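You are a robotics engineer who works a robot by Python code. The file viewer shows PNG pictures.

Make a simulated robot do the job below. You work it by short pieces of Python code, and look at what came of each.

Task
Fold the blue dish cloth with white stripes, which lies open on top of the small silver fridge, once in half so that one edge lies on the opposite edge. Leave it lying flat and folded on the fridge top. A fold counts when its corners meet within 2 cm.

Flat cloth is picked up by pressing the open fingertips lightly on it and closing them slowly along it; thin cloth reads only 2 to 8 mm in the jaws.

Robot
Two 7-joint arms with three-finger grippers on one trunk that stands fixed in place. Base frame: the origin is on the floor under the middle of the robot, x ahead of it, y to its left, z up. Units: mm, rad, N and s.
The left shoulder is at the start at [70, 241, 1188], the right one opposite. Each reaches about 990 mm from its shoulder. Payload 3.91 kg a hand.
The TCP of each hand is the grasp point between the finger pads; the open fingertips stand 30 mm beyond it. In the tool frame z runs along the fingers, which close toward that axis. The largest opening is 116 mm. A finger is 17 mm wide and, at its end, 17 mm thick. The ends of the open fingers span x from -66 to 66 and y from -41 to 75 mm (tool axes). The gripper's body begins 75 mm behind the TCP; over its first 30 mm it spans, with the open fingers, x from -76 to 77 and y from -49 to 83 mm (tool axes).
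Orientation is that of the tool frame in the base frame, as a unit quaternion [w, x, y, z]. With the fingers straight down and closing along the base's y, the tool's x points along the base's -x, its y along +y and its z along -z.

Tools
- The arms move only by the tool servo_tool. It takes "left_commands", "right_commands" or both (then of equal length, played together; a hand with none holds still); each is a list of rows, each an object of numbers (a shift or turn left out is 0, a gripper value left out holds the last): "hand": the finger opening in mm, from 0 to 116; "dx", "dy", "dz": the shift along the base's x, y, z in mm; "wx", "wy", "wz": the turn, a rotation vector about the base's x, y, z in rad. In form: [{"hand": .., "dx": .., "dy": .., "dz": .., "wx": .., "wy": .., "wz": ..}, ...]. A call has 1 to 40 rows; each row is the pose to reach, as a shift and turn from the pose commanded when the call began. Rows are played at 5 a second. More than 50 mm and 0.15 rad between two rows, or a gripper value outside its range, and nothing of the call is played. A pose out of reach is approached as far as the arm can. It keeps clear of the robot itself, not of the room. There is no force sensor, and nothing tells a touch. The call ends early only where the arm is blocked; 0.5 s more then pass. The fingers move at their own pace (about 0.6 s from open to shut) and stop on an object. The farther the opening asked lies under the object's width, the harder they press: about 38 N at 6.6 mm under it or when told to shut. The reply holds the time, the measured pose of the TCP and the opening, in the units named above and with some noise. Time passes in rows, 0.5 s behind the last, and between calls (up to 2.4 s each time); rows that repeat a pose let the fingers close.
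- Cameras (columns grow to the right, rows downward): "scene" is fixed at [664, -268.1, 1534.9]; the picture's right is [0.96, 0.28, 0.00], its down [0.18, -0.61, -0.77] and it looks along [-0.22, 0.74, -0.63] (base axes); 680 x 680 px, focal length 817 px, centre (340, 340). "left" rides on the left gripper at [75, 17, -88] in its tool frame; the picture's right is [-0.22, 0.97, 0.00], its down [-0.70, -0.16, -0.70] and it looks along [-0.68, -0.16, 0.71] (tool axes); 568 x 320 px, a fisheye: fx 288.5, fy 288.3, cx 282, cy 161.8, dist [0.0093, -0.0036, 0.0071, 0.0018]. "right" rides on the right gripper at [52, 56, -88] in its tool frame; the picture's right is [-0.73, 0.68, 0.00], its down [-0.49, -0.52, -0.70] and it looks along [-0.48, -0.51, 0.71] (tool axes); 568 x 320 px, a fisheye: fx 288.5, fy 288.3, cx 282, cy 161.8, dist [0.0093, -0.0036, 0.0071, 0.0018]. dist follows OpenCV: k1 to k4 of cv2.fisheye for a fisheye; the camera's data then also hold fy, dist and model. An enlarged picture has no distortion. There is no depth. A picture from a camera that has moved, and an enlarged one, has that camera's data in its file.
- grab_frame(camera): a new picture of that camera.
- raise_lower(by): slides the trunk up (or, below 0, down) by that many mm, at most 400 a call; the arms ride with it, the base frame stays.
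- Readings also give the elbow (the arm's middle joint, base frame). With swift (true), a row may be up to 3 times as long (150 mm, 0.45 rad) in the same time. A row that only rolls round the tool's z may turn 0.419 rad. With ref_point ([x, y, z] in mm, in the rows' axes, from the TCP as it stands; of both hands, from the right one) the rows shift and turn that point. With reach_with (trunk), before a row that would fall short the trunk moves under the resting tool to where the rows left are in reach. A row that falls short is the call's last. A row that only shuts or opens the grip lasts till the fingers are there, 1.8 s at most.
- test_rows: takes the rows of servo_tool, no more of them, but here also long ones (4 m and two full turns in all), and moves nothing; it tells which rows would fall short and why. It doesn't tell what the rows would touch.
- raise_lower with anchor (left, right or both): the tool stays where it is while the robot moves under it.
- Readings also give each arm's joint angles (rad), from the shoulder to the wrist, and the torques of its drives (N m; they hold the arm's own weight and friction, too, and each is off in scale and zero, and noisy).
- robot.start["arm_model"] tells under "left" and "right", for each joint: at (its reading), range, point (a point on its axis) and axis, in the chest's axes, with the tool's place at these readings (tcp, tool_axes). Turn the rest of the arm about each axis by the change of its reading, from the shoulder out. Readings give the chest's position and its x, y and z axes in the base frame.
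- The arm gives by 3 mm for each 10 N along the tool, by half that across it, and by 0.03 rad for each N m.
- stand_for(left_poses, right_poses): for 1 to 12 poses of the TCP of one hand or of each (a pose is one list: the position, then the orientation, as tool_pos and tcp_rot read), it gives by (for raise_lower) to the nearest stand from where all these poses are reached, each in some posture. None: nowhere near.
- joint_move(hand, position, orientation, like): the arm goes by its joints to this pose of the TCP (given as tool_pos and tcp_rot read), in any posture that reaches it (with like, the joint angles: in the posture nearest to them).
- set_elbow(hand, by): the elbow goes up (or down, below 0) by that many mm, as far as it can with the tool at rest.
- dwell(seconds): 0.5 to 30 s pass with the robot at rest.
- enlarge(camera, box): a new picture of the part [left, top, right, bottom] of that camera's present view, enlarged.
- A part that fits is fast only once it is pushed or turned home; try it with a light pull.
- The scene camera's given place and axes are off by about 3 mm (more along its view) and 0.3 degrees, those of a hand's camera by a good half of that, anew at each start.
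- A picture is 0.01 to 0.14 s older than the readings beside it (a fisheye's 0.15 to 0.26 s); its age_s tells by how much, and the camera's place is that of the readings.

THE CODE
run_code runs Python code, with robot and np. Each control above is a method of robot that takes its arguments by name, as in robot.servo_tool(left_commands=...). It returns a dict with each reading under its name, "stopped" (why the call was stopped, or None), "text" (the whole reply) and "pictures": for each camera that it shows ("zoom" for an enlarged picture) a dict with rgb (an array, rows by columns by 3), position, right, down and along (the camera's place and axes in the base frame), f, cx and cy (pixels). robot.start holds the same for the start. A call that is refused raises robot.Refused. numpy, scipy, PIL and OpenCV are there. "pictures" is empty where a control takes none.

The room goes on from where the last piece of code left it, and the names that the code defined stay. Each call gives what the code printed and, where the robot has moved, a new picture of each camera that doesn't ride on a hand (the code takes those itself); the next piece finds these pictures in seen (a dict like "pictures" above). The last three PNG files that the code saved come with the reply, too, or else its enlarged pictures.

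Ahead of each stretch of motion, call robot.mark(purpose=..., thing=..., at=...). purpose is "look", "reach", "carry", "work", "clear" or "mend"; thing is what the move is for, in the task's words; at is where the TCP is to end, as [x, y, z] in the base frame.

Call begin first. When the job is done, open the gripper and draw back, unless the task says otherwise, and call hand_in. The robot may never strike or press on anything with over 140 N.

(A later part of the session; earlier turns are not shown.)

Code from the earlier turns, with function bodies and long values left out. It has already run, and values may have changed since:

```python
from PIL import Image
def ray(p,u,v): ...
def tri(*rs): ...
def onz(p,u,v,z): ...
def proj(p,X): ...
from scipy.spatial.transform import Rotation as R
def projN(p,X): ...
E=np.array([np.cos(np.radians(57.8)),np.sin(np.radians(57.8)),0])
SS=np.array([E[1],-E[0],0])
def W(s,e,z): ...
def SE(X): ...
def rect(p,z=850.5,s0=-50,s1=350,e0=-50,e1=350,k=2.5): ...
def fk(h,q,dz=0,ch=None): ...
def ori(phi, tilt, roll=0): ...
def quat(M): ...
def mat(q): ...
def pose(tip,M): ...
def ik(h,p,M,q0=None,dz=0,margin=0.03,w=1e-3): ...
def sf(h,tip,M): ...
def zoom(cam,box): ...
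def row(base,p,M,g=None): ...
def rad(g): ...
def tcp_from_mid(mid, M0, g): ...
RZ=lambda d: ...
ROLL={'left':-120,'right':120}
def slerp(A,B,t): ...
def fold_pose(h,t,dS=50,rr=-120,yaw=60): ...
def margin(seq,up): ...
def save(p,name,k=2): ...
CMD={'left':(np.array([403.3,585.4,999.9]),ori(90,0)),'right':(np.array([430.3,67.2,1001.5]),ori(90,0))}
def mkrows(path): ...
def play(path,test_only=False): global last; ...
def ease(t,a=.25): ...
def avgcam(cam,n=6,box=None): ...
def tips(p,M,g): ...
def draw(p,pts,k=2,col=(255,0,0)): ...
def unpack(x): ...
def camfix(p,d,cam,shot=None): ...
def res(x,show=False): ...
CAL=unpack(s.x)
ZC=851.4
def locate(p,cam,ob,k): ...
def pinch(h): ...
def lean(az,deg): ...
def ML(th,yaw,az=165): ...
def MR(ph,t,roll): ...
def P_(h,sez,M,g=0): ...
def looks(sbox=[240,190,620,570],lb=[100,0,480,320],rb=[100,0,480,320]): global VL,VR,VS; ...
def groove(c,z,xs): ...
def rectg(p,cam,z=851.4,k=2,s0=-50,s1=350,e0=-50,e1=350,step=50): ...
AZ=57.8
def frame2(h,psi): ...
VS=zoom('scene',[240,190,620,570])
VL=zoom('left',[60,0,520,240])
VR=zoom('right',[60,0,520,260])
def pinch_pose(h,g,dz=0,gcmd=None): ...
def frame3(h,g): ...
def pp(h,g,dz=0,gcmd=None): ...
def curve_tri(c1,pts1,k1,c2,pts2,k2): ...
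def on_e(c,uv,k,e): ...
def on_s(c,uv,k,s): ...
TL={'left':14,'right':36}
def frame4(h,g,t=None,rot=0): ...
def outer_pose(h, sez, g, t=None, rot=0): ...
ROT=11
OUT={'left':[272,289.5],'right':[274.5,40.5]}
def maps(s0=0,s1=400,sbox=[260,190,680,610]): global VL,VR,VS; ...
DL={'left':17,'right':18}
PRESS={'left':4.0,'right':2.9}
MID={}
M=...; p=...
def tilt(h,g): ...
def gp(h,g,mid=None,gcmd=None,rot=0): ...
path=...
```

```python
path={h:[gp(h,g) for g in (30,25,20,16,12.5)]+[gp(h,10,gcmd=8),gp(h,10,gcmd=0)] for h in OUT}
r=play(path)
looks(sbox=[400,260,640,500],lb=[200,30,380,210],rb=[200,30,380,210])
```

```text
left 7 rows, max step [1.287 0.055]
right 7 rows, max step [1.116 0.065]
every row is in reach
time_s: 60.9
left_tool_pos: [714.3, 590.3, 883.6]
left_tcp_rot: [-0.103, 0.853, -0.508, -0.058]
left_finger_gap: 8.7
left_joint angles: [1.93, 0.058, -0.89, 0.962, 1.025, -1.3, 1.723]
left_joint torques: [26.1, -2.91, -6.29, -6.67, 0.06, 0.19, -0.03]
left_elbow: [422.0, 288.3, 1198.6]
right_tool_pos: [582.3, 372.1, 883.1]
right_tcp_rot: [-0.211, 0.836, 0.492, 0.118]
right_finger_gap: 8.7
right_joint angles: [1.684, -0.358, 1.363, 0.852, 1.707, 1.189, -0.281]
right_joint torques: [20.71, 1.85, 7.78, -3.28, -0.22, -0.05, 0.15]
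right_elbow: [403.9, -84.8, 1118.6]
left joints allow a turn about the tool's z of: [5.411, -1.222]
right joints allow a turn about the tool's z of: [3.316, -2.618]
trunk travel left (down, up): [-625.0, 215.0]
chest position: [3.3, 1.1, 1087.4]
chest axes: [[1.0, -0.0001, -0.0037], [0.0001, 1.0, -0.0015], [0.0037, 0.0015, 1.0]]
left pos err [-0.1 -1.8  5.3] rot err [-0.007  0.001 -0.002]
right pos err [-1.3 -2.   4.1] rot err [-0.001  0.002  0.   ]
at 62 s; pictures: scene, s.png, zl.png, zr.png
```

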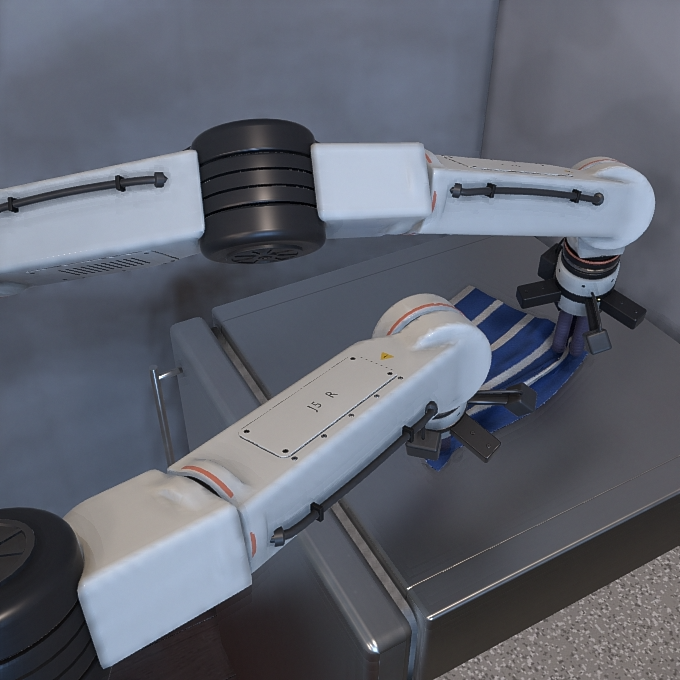

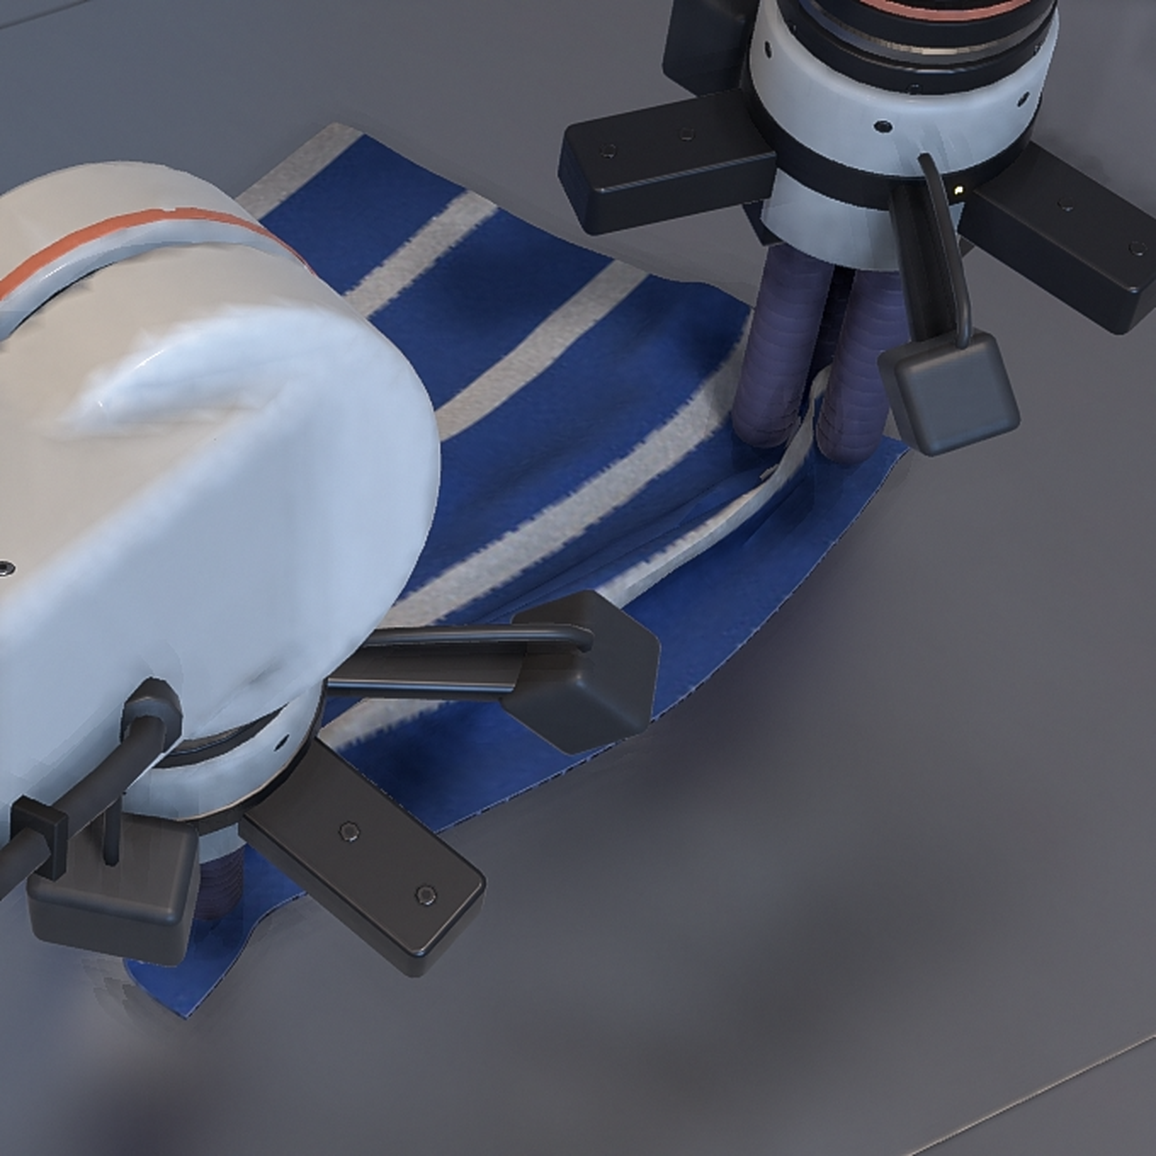

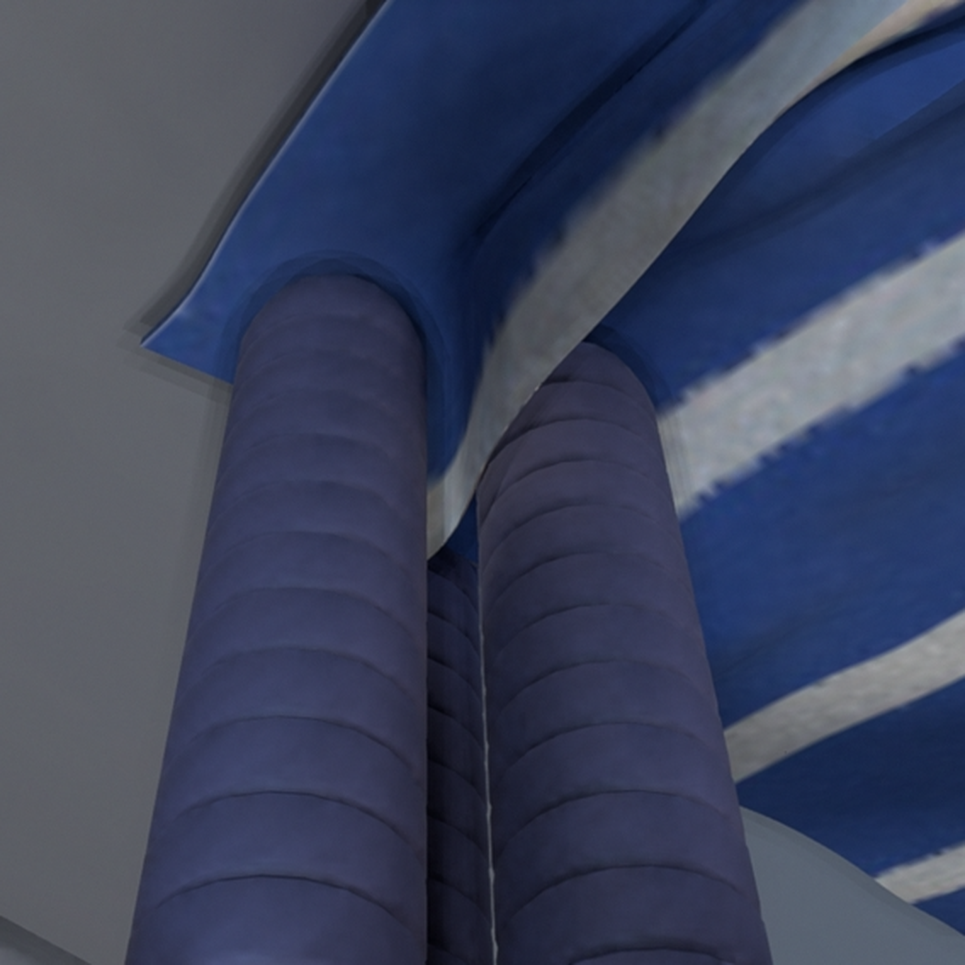

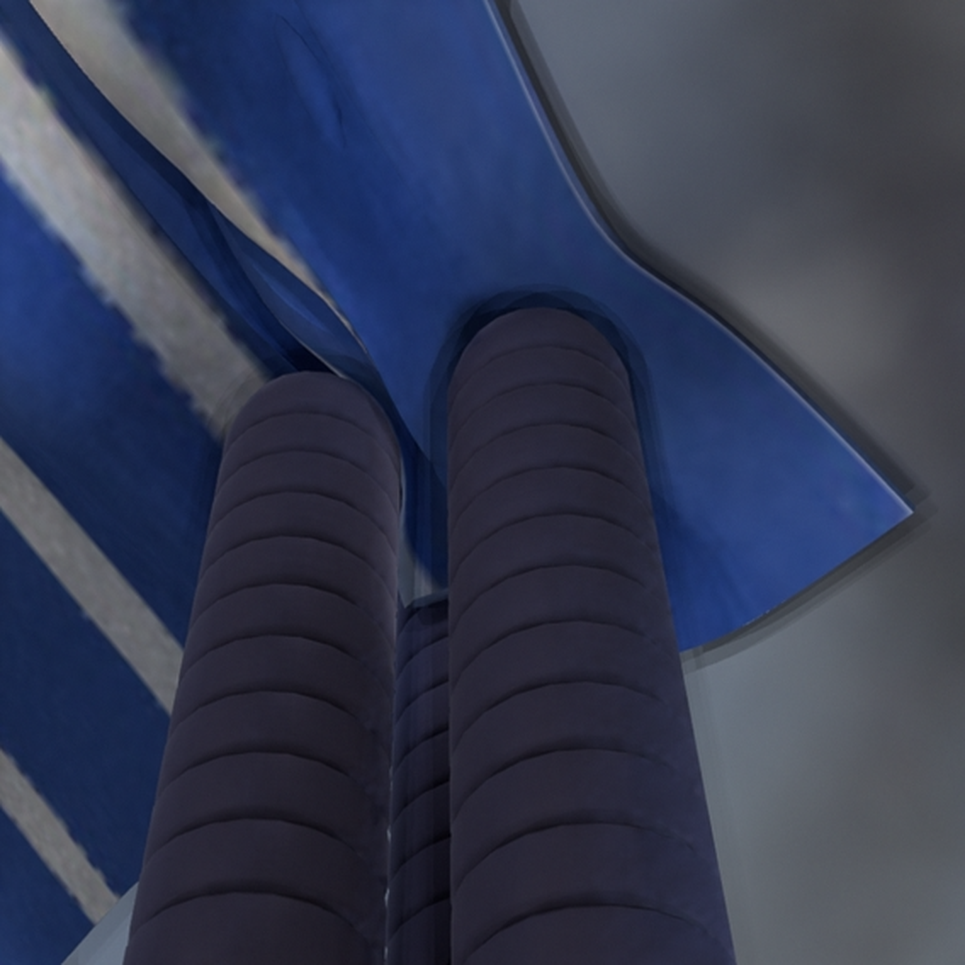

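```python
MS={h:CMD[h][1].copy() for h in CMD}
OFF={h:MS[h].T@(21.5*frame4(h,10,tilt(h,10))[0][:,2]-0.5*rad(10)*frame4(h,10,tilt(h,10))[0][:,1]) for h in CMD}
ST={h:SE(pinch(h)) for h in CMD};print(ST)
def MT(h,u):
    # u=1: fully leaned
    th=np.radians(-(48 if h=='left' else 55)*u);pit=np.radians(0 if h=='left' else 22*u)
    return R.from_rotvec(th*E).as_matrix()@R.from_rotvec(pit*SS).as_matrix()@MS[h]
for h in CMD:
    b=-MT(h,1)[:,2];print(h,'back dir s,e,z',np.round([b@SS,b@E,b[2]],2))
path={h:[] for h in CMD};N=11
for i in range(1,N+1):
    t=float(ease(i/N,.25))
    for h in CMD: path[h].append(P_(h,ST[h]+[6*t,0,4*min(1,i/1)+68*t],MT(h,t)))
for h in CMD:
    print(h,[round(min(x[2] for x in tips(p,M,8.7))-8.4-ZC,1) for p,M,_ in path[h]])
robot.mark(purpose='work',thing='lift the dish cloth to fold it',at=[float(v) for v in W(305,280,1070).round()])
r=play(path)
looks(sbox=[340,200,680,540],lb=[120,0,460,280],rb=[120,0,460,280])
```

```text
{'left': array([300.04170684, 281.00024934, 855.8       ]), 'right': array([302.61856478,  31.500264  , 856.9       ])}
left back dir s,e,z [-0.64 -0.21  0.74]
right back dir s,e,z [-0.4 -0.7  0.6]
left [np.float64(1.4), np.float64(5.4), np.float64(11.9), np.float64(19.2), np.float64(26.5), np.float64(33.8), np.float64(41.2), np.float64(48.6), np.float64(55.3), np.float64(59.4), np.float64(60.8)]
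right [np.float64(2.5), np.float64(6.2), np.float64(12.4), np.float64(19.4), np.float64(26.3), np.float64(33.4), np.float64(40.6), np.float64(47.9), np.float64(54.6), np.float64(58.8), np.float64(60.2)]
left 11 rows, max step [7.828 0.102]
right 11 rows, max step [7.883 0.125]
every row is in reach
time_s: 65.2
left_tool_pos: [704.5, 596.6, 942.9]
left_tcp_rot: [-0.085, 0.823, -0.44, 0.35]
left_finger_gap: 8.3
left_joint angles: [2.386, 0.358, -0.627, 1.407, 1.459, -0.944, 0.93]
left_joint torques: [22.59, -12.23, -1.44, -9.97, 0.71, 0.06, 0.02]
left_elbow: [321.7, 387.1, 1317.8]
right_tool_pos: [568.5, 371.6, 941.4]
right_tcp_rot: [0.121, 0.649, 0.615, 0.431]
right_finger_gap: 8.3
right_joint angles: [1.789, -0.307, 1.375, 1.401, 0.489, 1.328, 0.108]
right_joint torques: [20.67, 4.5, 13.82, -3.94, -0.99, -0.64, 0.25]
right_elbow: [403.9, -99.6, 1156.5]
left joints allow a turn about the tool's z of: [5.236, -1.92]
right joints allow a turn about the tool's z of: [2.967, -1.222]
trunk travel left (down, up): [-625.0, 215.0]
chest position: [5.0, 3.2, 1086.8]
chest axes: [[1.0, -0.0001, -0.0043], [0.0, 1.0, -0.003], [0.0043, 0.003, 1.0]]
left pos err [-1.  -1.1  0.6] rot err [-0.003  0.    -0.002]
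right pos err [-1.8 -1.5 -0.4] rot err [-0.003  0.003  0.001]
at 65 s; pictures: scene, s.png, zl.png, zr.png
```

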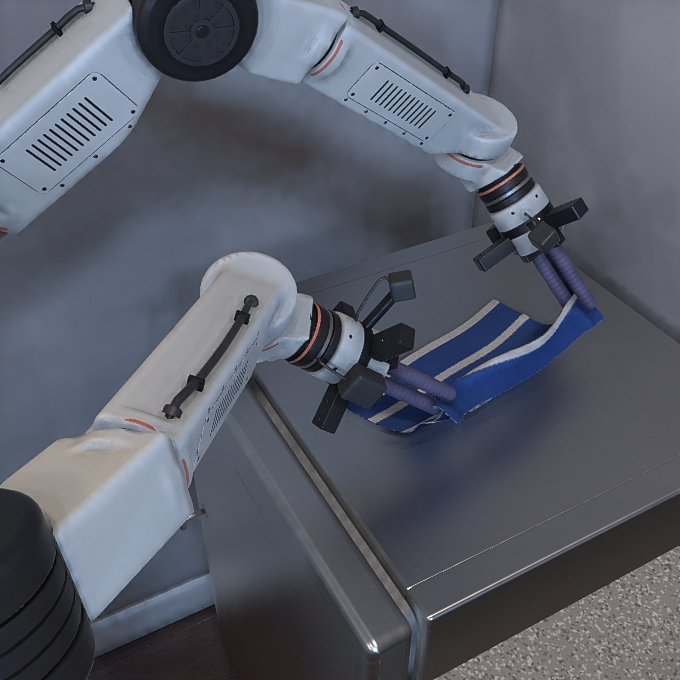

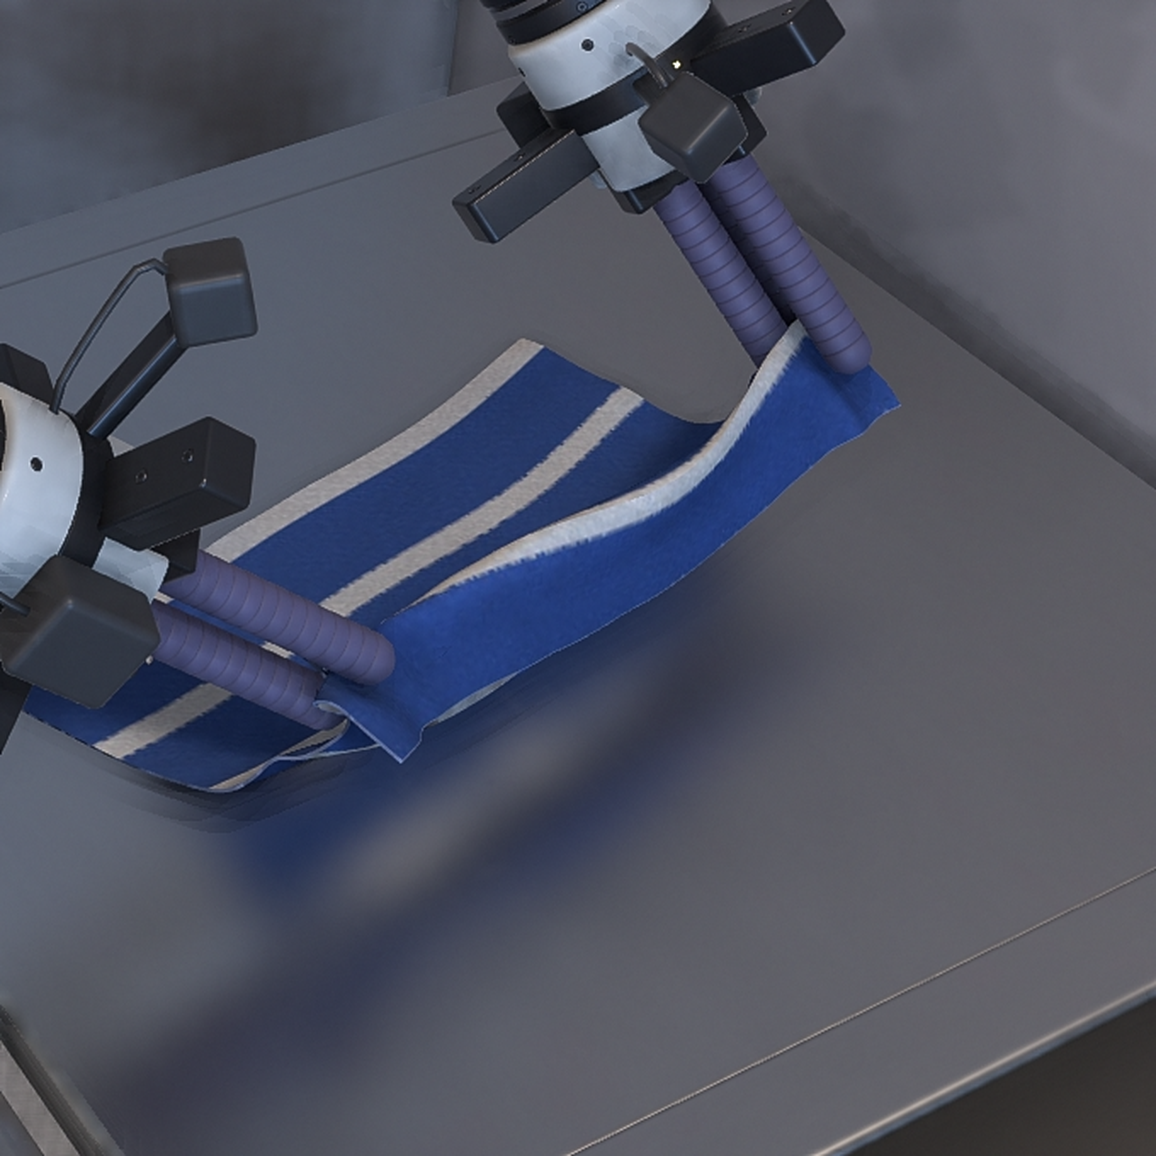

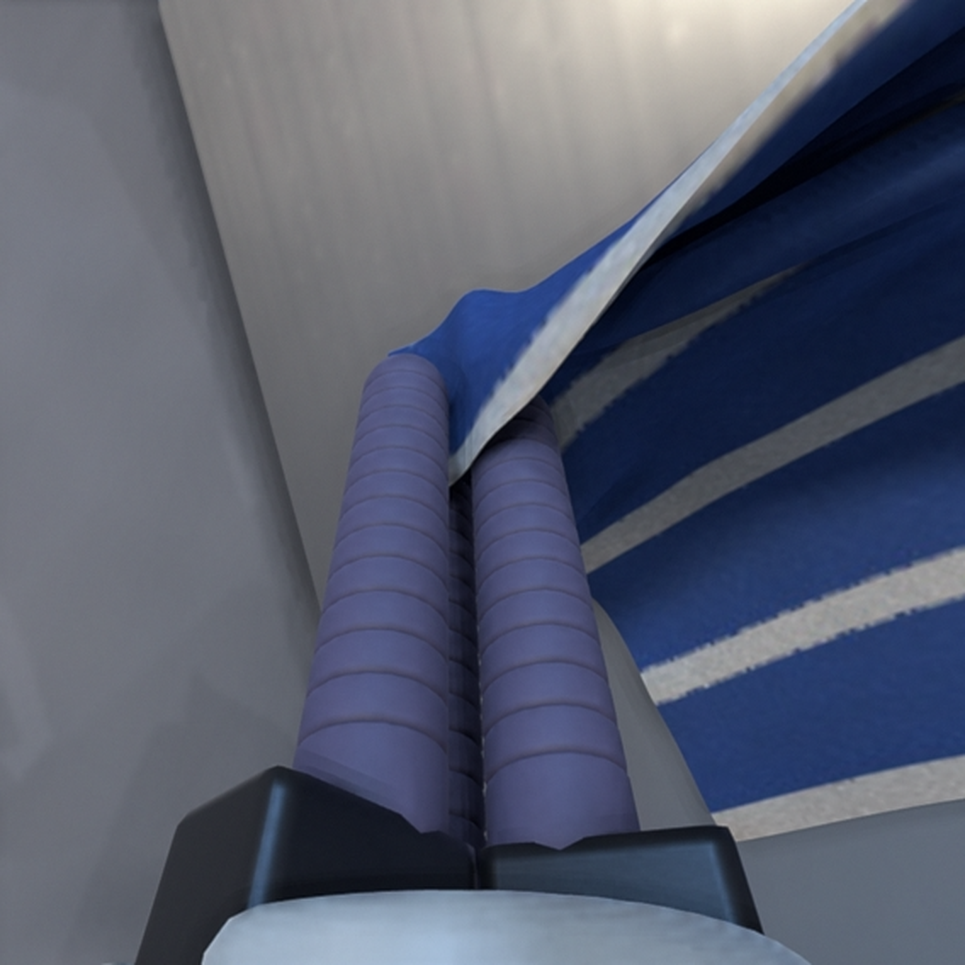

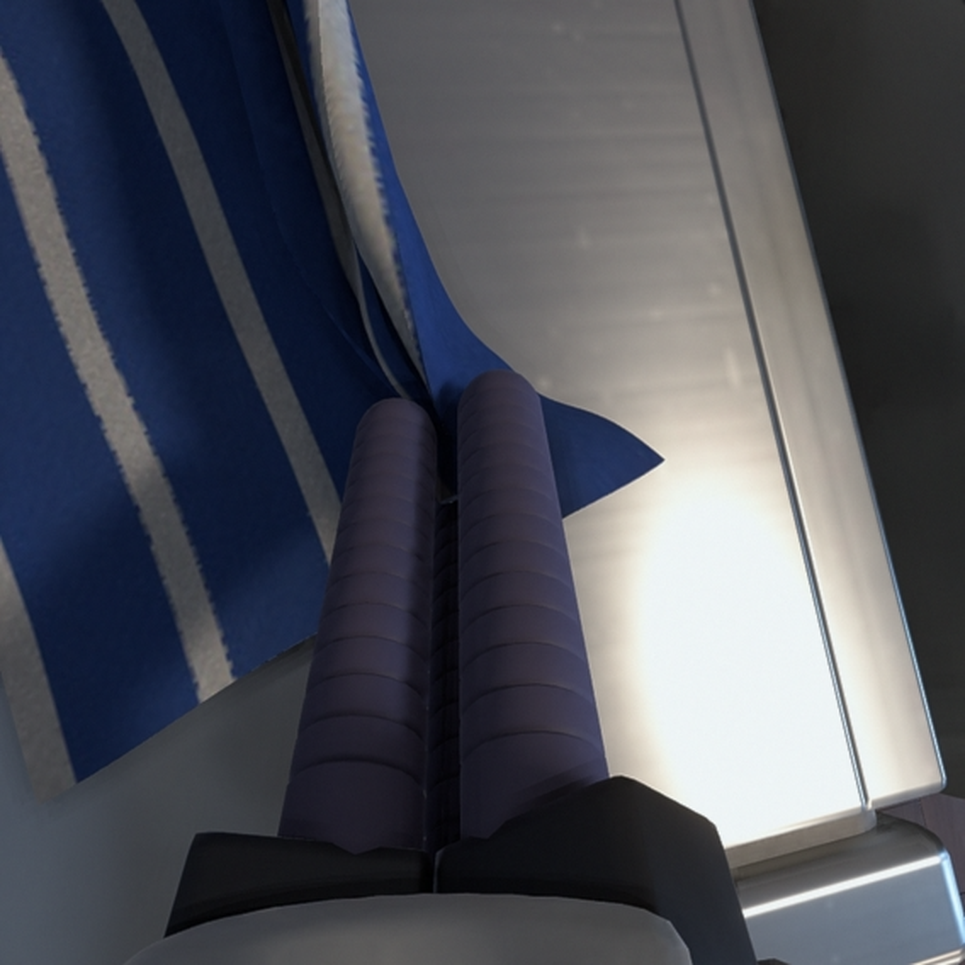

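```python
path={h:[] for h in CMD};N=11
for i in range(1,N+1):
    t=float(ease(i/N,.3))
    for h in CMD: path[h].append(P_(h,ST[h]+[6+6*t,0,72+133*t],MT(h,1)))
r=play(path)
looks(sbox=[340,130,680,470],lb=[120,0,460,280],rb=[120,0,460,280])
```

```text
left 11 rows, max step [17.29  0.  ]
right 11 rows, max step [17.29  0.  ]
every row is in reach
time_s: 68.1
left_tool_pos: [711.2, 592.8, 1077.2]
left_tcp_rot: [-0.085, 0.823, -0.44, 0.35]
left_finger_gap: 8.3
left_joint angles: [2.519, 0.274, -0.707, 1.306, 1.333, -1.121, 1.26]
left_joint torques: [21.53, -13.8, -1.85, -11.24, 0.69, 0.16, 0.06]
left_elbow: [294.4, 361.7, 1357.6]
right_tool_pos: [574.0, 368.9, 1074.3]
right_tcp_rot: [0.121, 0.65, 0.615, 0.43]
right_finger_gap: 8.3
right_joint angles: [1.963, -0.274, 1.532, 1.344, 0.679, 1.393, -0.098]
right_joint torques: [20.45, 7.08, 12.62, -5.24, -1.16, -0.67, 0.2]
right_elbow: [392.6, -110.5, 1221.1]
left joints allow a turn about the tool's z of: [5.236, -1.745]
right joints allow a turn about the tool's z of: [3.665, -2.094]
trunk travel left (down, up): [-625.0, 215.0]
chest position: [4.1, 2.7, 1086.7]
chest axes: [[1.0, 0.0, -0.0041], [0.0, 1.0, -0.0027], [0.0041, 0.0027, 1.0]]
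left pos err [ 0.6 -1.7  1.9] rot err [-0.003  0.    -0.002]
right pos err [-1.3 -1.  -0.5] rot err [-0.004  0.006 -0.001]
at 69 s; pictures: scene, s.png, zl.png, zr.png
```

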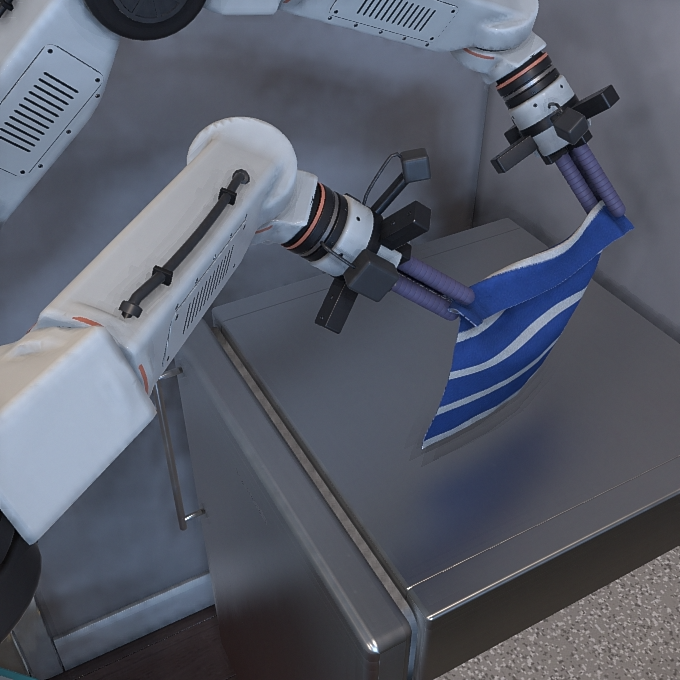

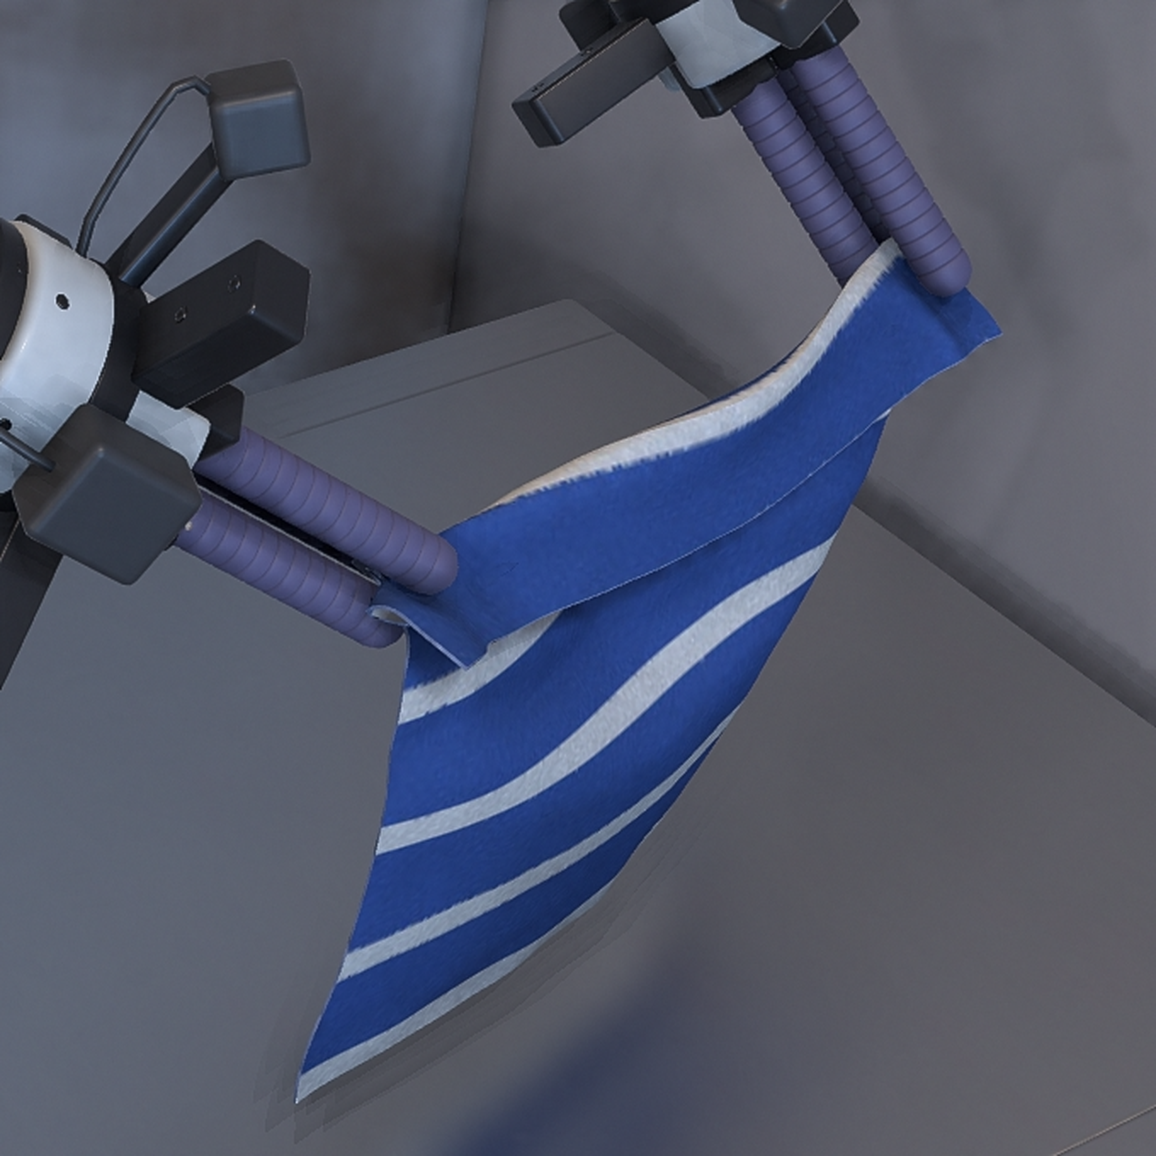

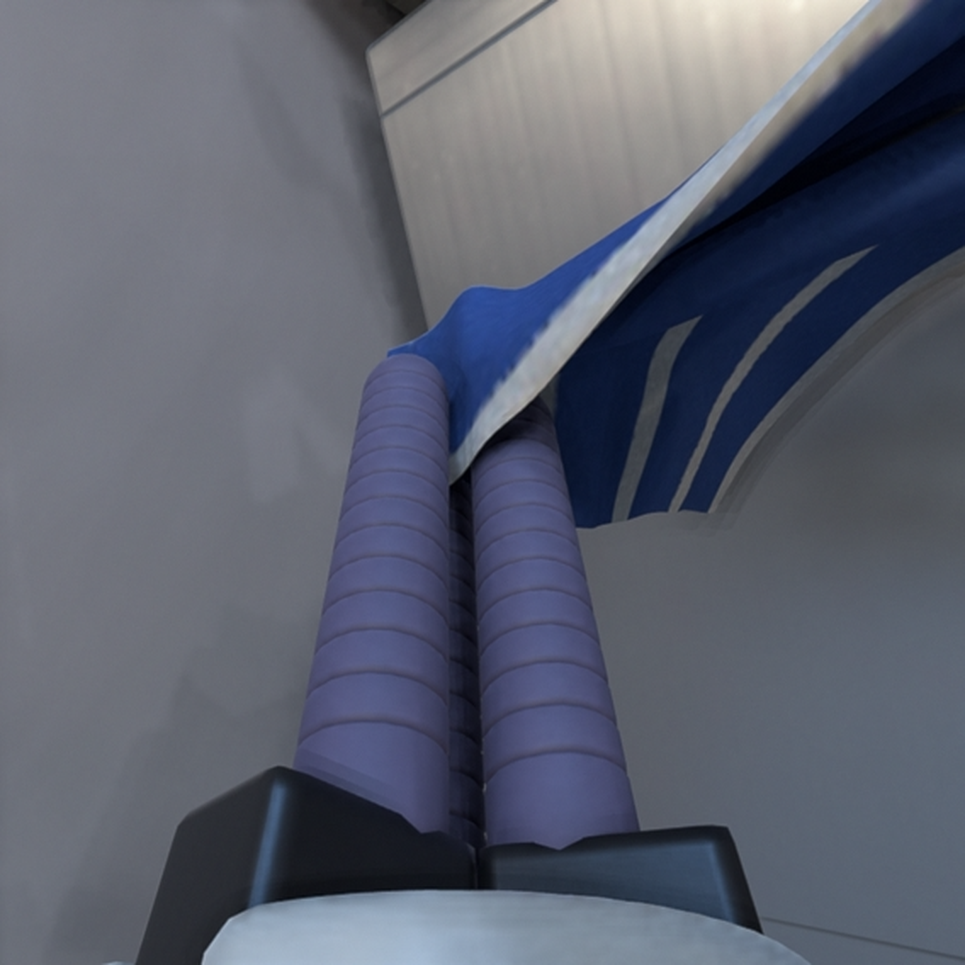

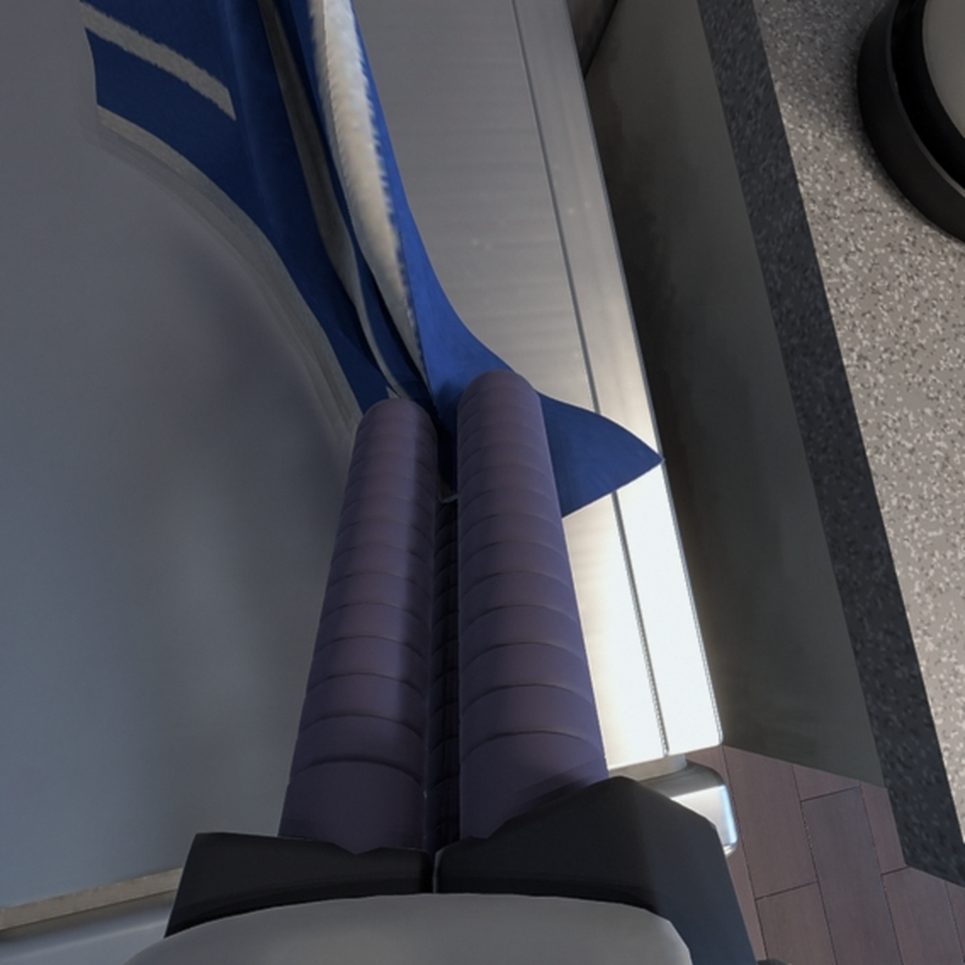

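```python
def rr(p,cam,uv,k): return ray(camfix(p,CAL,cam),*((np.array(uv)+.5)/k-.5))
X,e=tri(rr(VL,'left',(712,512),1.7),rr(VR,'right',(100,112),1.7));print('B',SE(X).round(1),e)
for e_ in(0,5,10,15): print('A',on_e(camfix(VS,CAL,'scene'),(297,1103),1.7,e_))
X,e=tri(rr(VS,'scene',(470,669),1.7),rr(VR,'right',(663,460),1.7));print('D',SE(X).round(1),e)
X,e=tri(rr(VS,'scene',(1002,335),1.7),rr(VL,'left',(387,353),1.7));print('C',SE(X).round(1),e)
print({h:SE(pinch(h)).round(1) for h in CMD})
WL=zoom('left',[250,0,568,220]);WR=zoom('right',[80,0,330,200]);WS=zoom('scene',[390,260,610,480])
save(WL,'zl.png',1.7);save(WR,'zr.png',1.7);save(WS,'s.png',1.5)
```

```text
B [259.5 290.3 886.4] [1.3, 1.3]
A [319.    0.  875.2]
A [314.8   5.  868.3]
A [310.7  10.  861.3]
A [306.5  15.  854.3]
D [ 351.1   15.4 1063.2] [0.8, 0.8]
C [ 338.1  299.5 1048.3] [0.4, 0.4]
{'left': array([ 312. ,  281. , 1060.8]), 'right': array([ 314.6,   31.5, 1061.9])}
at 69 s; pictures: zl.png, zr.png, s.png
```

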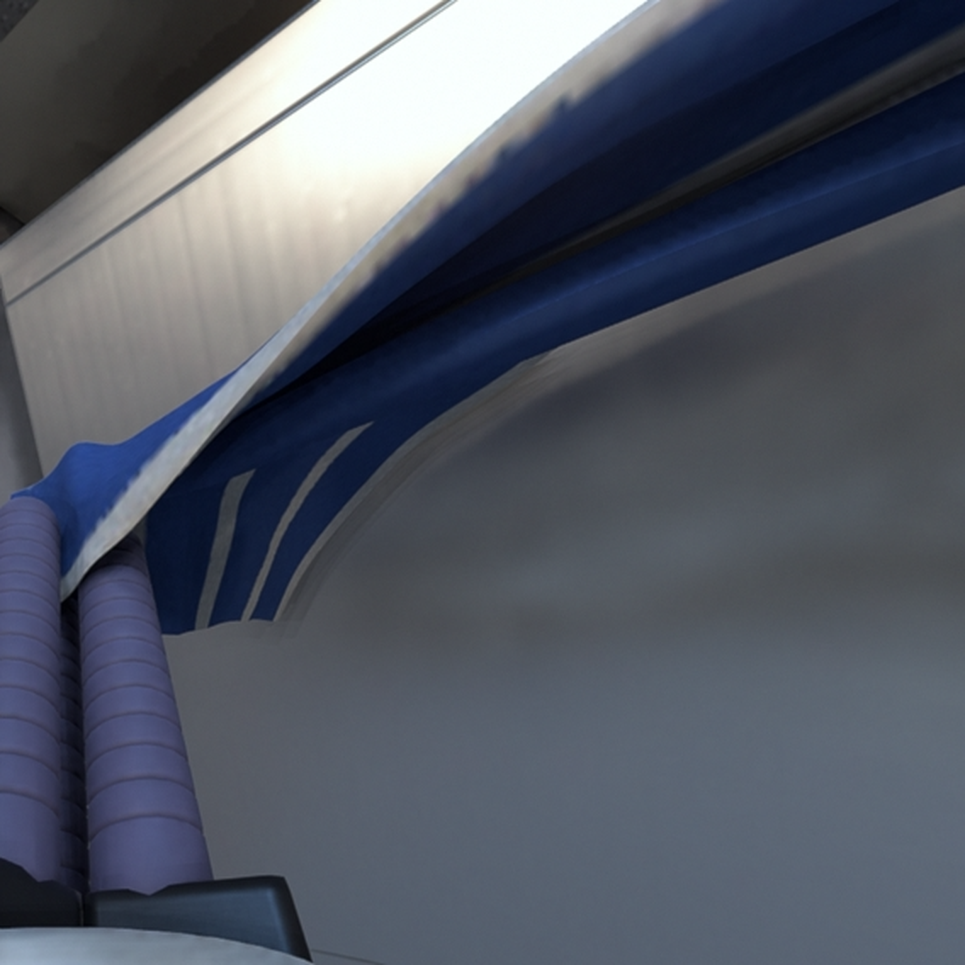

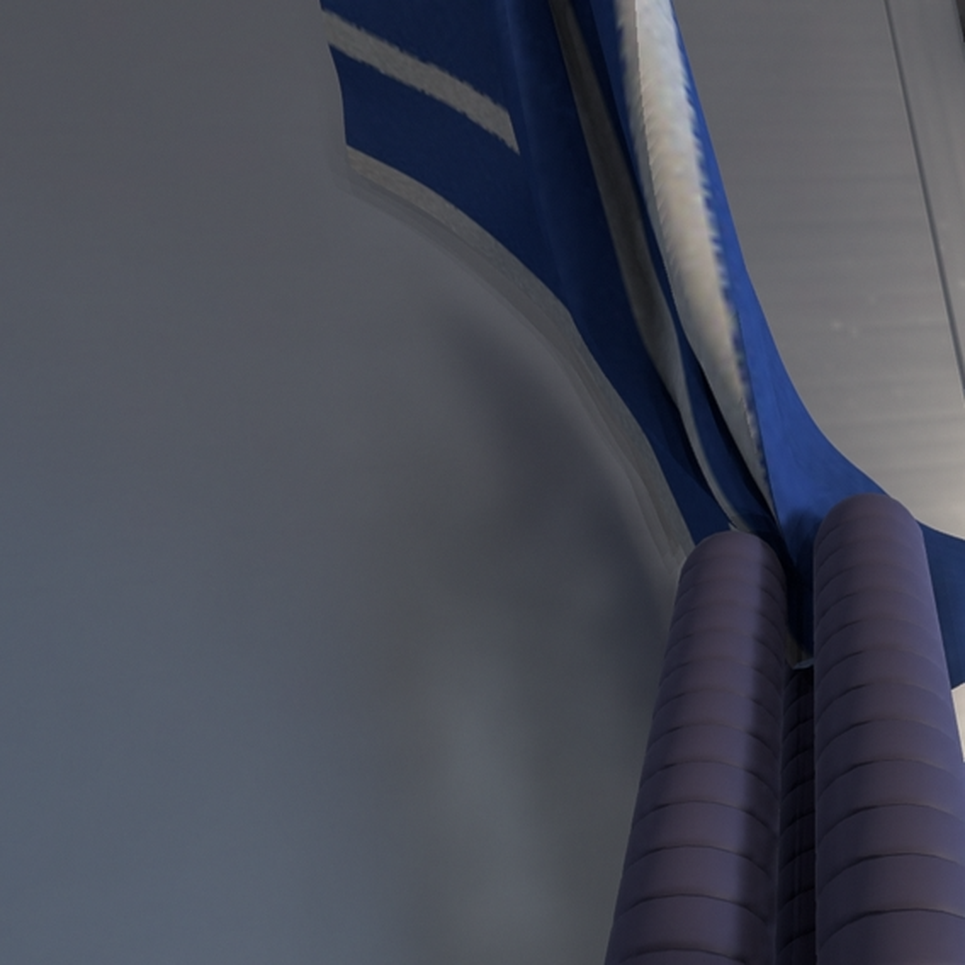

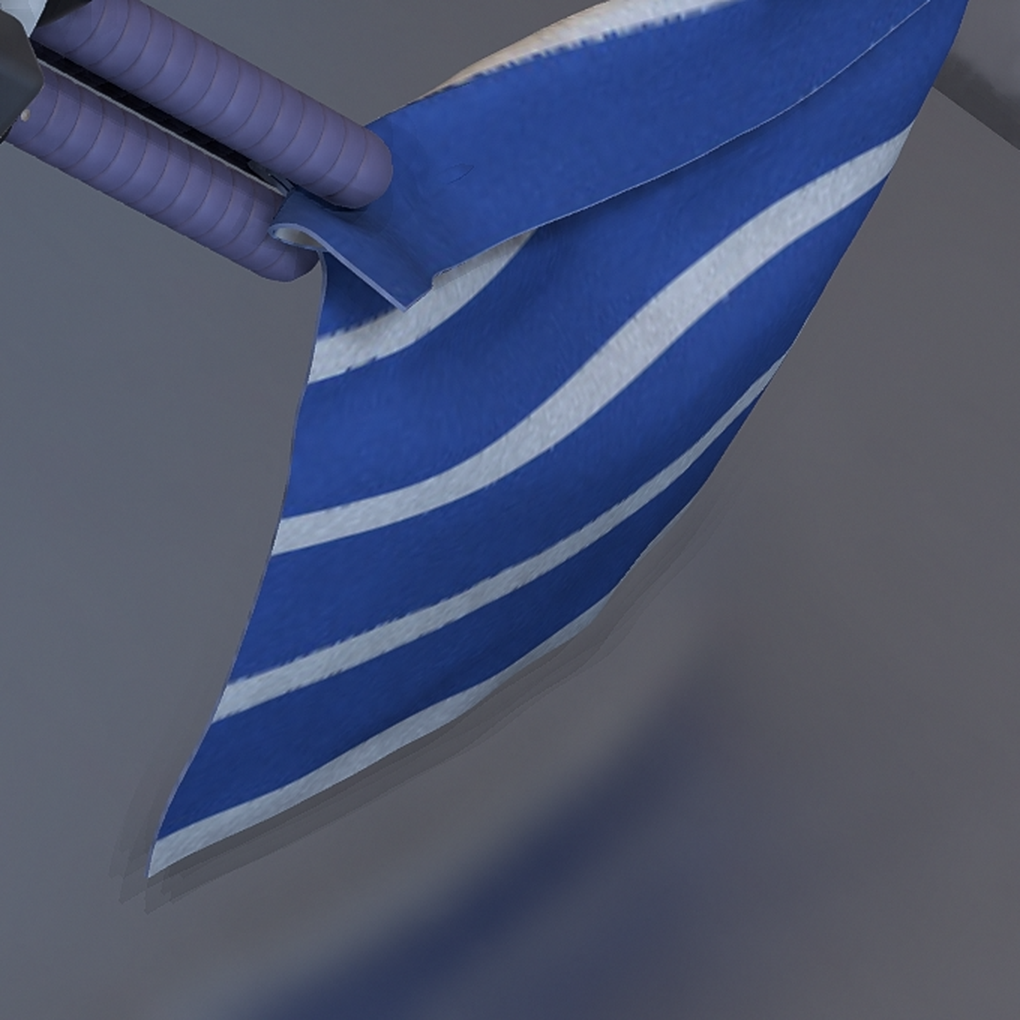

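```python
def MT2(h,thd,pitd=None):
    pit=np.radians((0 if h=='left' else 22) if pitd is None else pitd)
    return R.from_rotvec(-np.radians(thd)*E).as_matrix()@R.from_rotvec(pit*SS).as_matrix()@MS[h]
S0={h:SE(pinch(h)) for h in CMD}
path={h:[] for h in CMD};N=12
for i in range(1,N+1):
    t=float(ease(i/N,.25))
    path['left'].append(P_('left',S0['left']+[-100*t,0,-74*t],MT2('left',48-4*t)))
    path['right'].append(P_('right',S0['right']+[-100*t,0,-74*t],MT2('right',55-13*t)))
robot.mark(purpose='work',thing='lay the dish cloth down folded in half',at=[float(v) for v in W(180,280,885).round()])
r=play(path)
looks(sbox=[290,170,650,530],lb=[100,0,560,280],rb=[60,0,460,280])
```

```text
left 12 rows, max step [1.3652e+01 8.0000e-03]
right 12 rows, max step [13.34   0.025]
every row is in reach
time_s: 71.9
left_tool_pos: [626.2, 646.0, 1004.2]
left_tcp_rot: [-0.088, 0.83, -0.45, 0.318]
left_finger_gap: 8.3
left_joint angles: [2.548, 0.349, -0.801, 1.471, 1.342, -1.08, 1.005]
left_joint torques: [18.97, -15.89, -1.77, -10.07, 0.61, 0.07, 0.07]
left_elbow: [279.1, 386.9, 1357.4]
right_tool_pos: [490.9, 419.6, 1003.2]
right_tcp_rot: [0.023, 0.693, 0.595, 0.406]
right_finger_gap: 8.3
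right_joint angles: [1.84, -0.375, 1.55, 1.379, 0.648, 1.384, 0.127]
right_joint torques: [18.76, 5.15, 13.22, -3.5, -0.98, -0.6, 0.25]
right_elbow: [389.4, -73.1, 1175.3]
left joints allow a turn about the tool's z of: [4.712, -1.92]
right joints allow a turn about the tool's z of: [3.142, -0.698]
trunk travel left (down, up): [-625.0, 215.0]
chest position: [3.9, 3.6, 1088.1]
chest axes: [[1.0, 0.0, -0.0038], [0.0, 1.0, -0.0032], [0.0038, 0.0032, 1.0]]
left pos err [-0.6 -1.3  1.7] rot err [-0.002 -0.002 -0.005]
right pos err [-2.6 -1.8 -0.5] rot err [ 0.001 -0.002 -0.001]
at 72 s; pictures: scene, s.png, zl.png, zr.png
```

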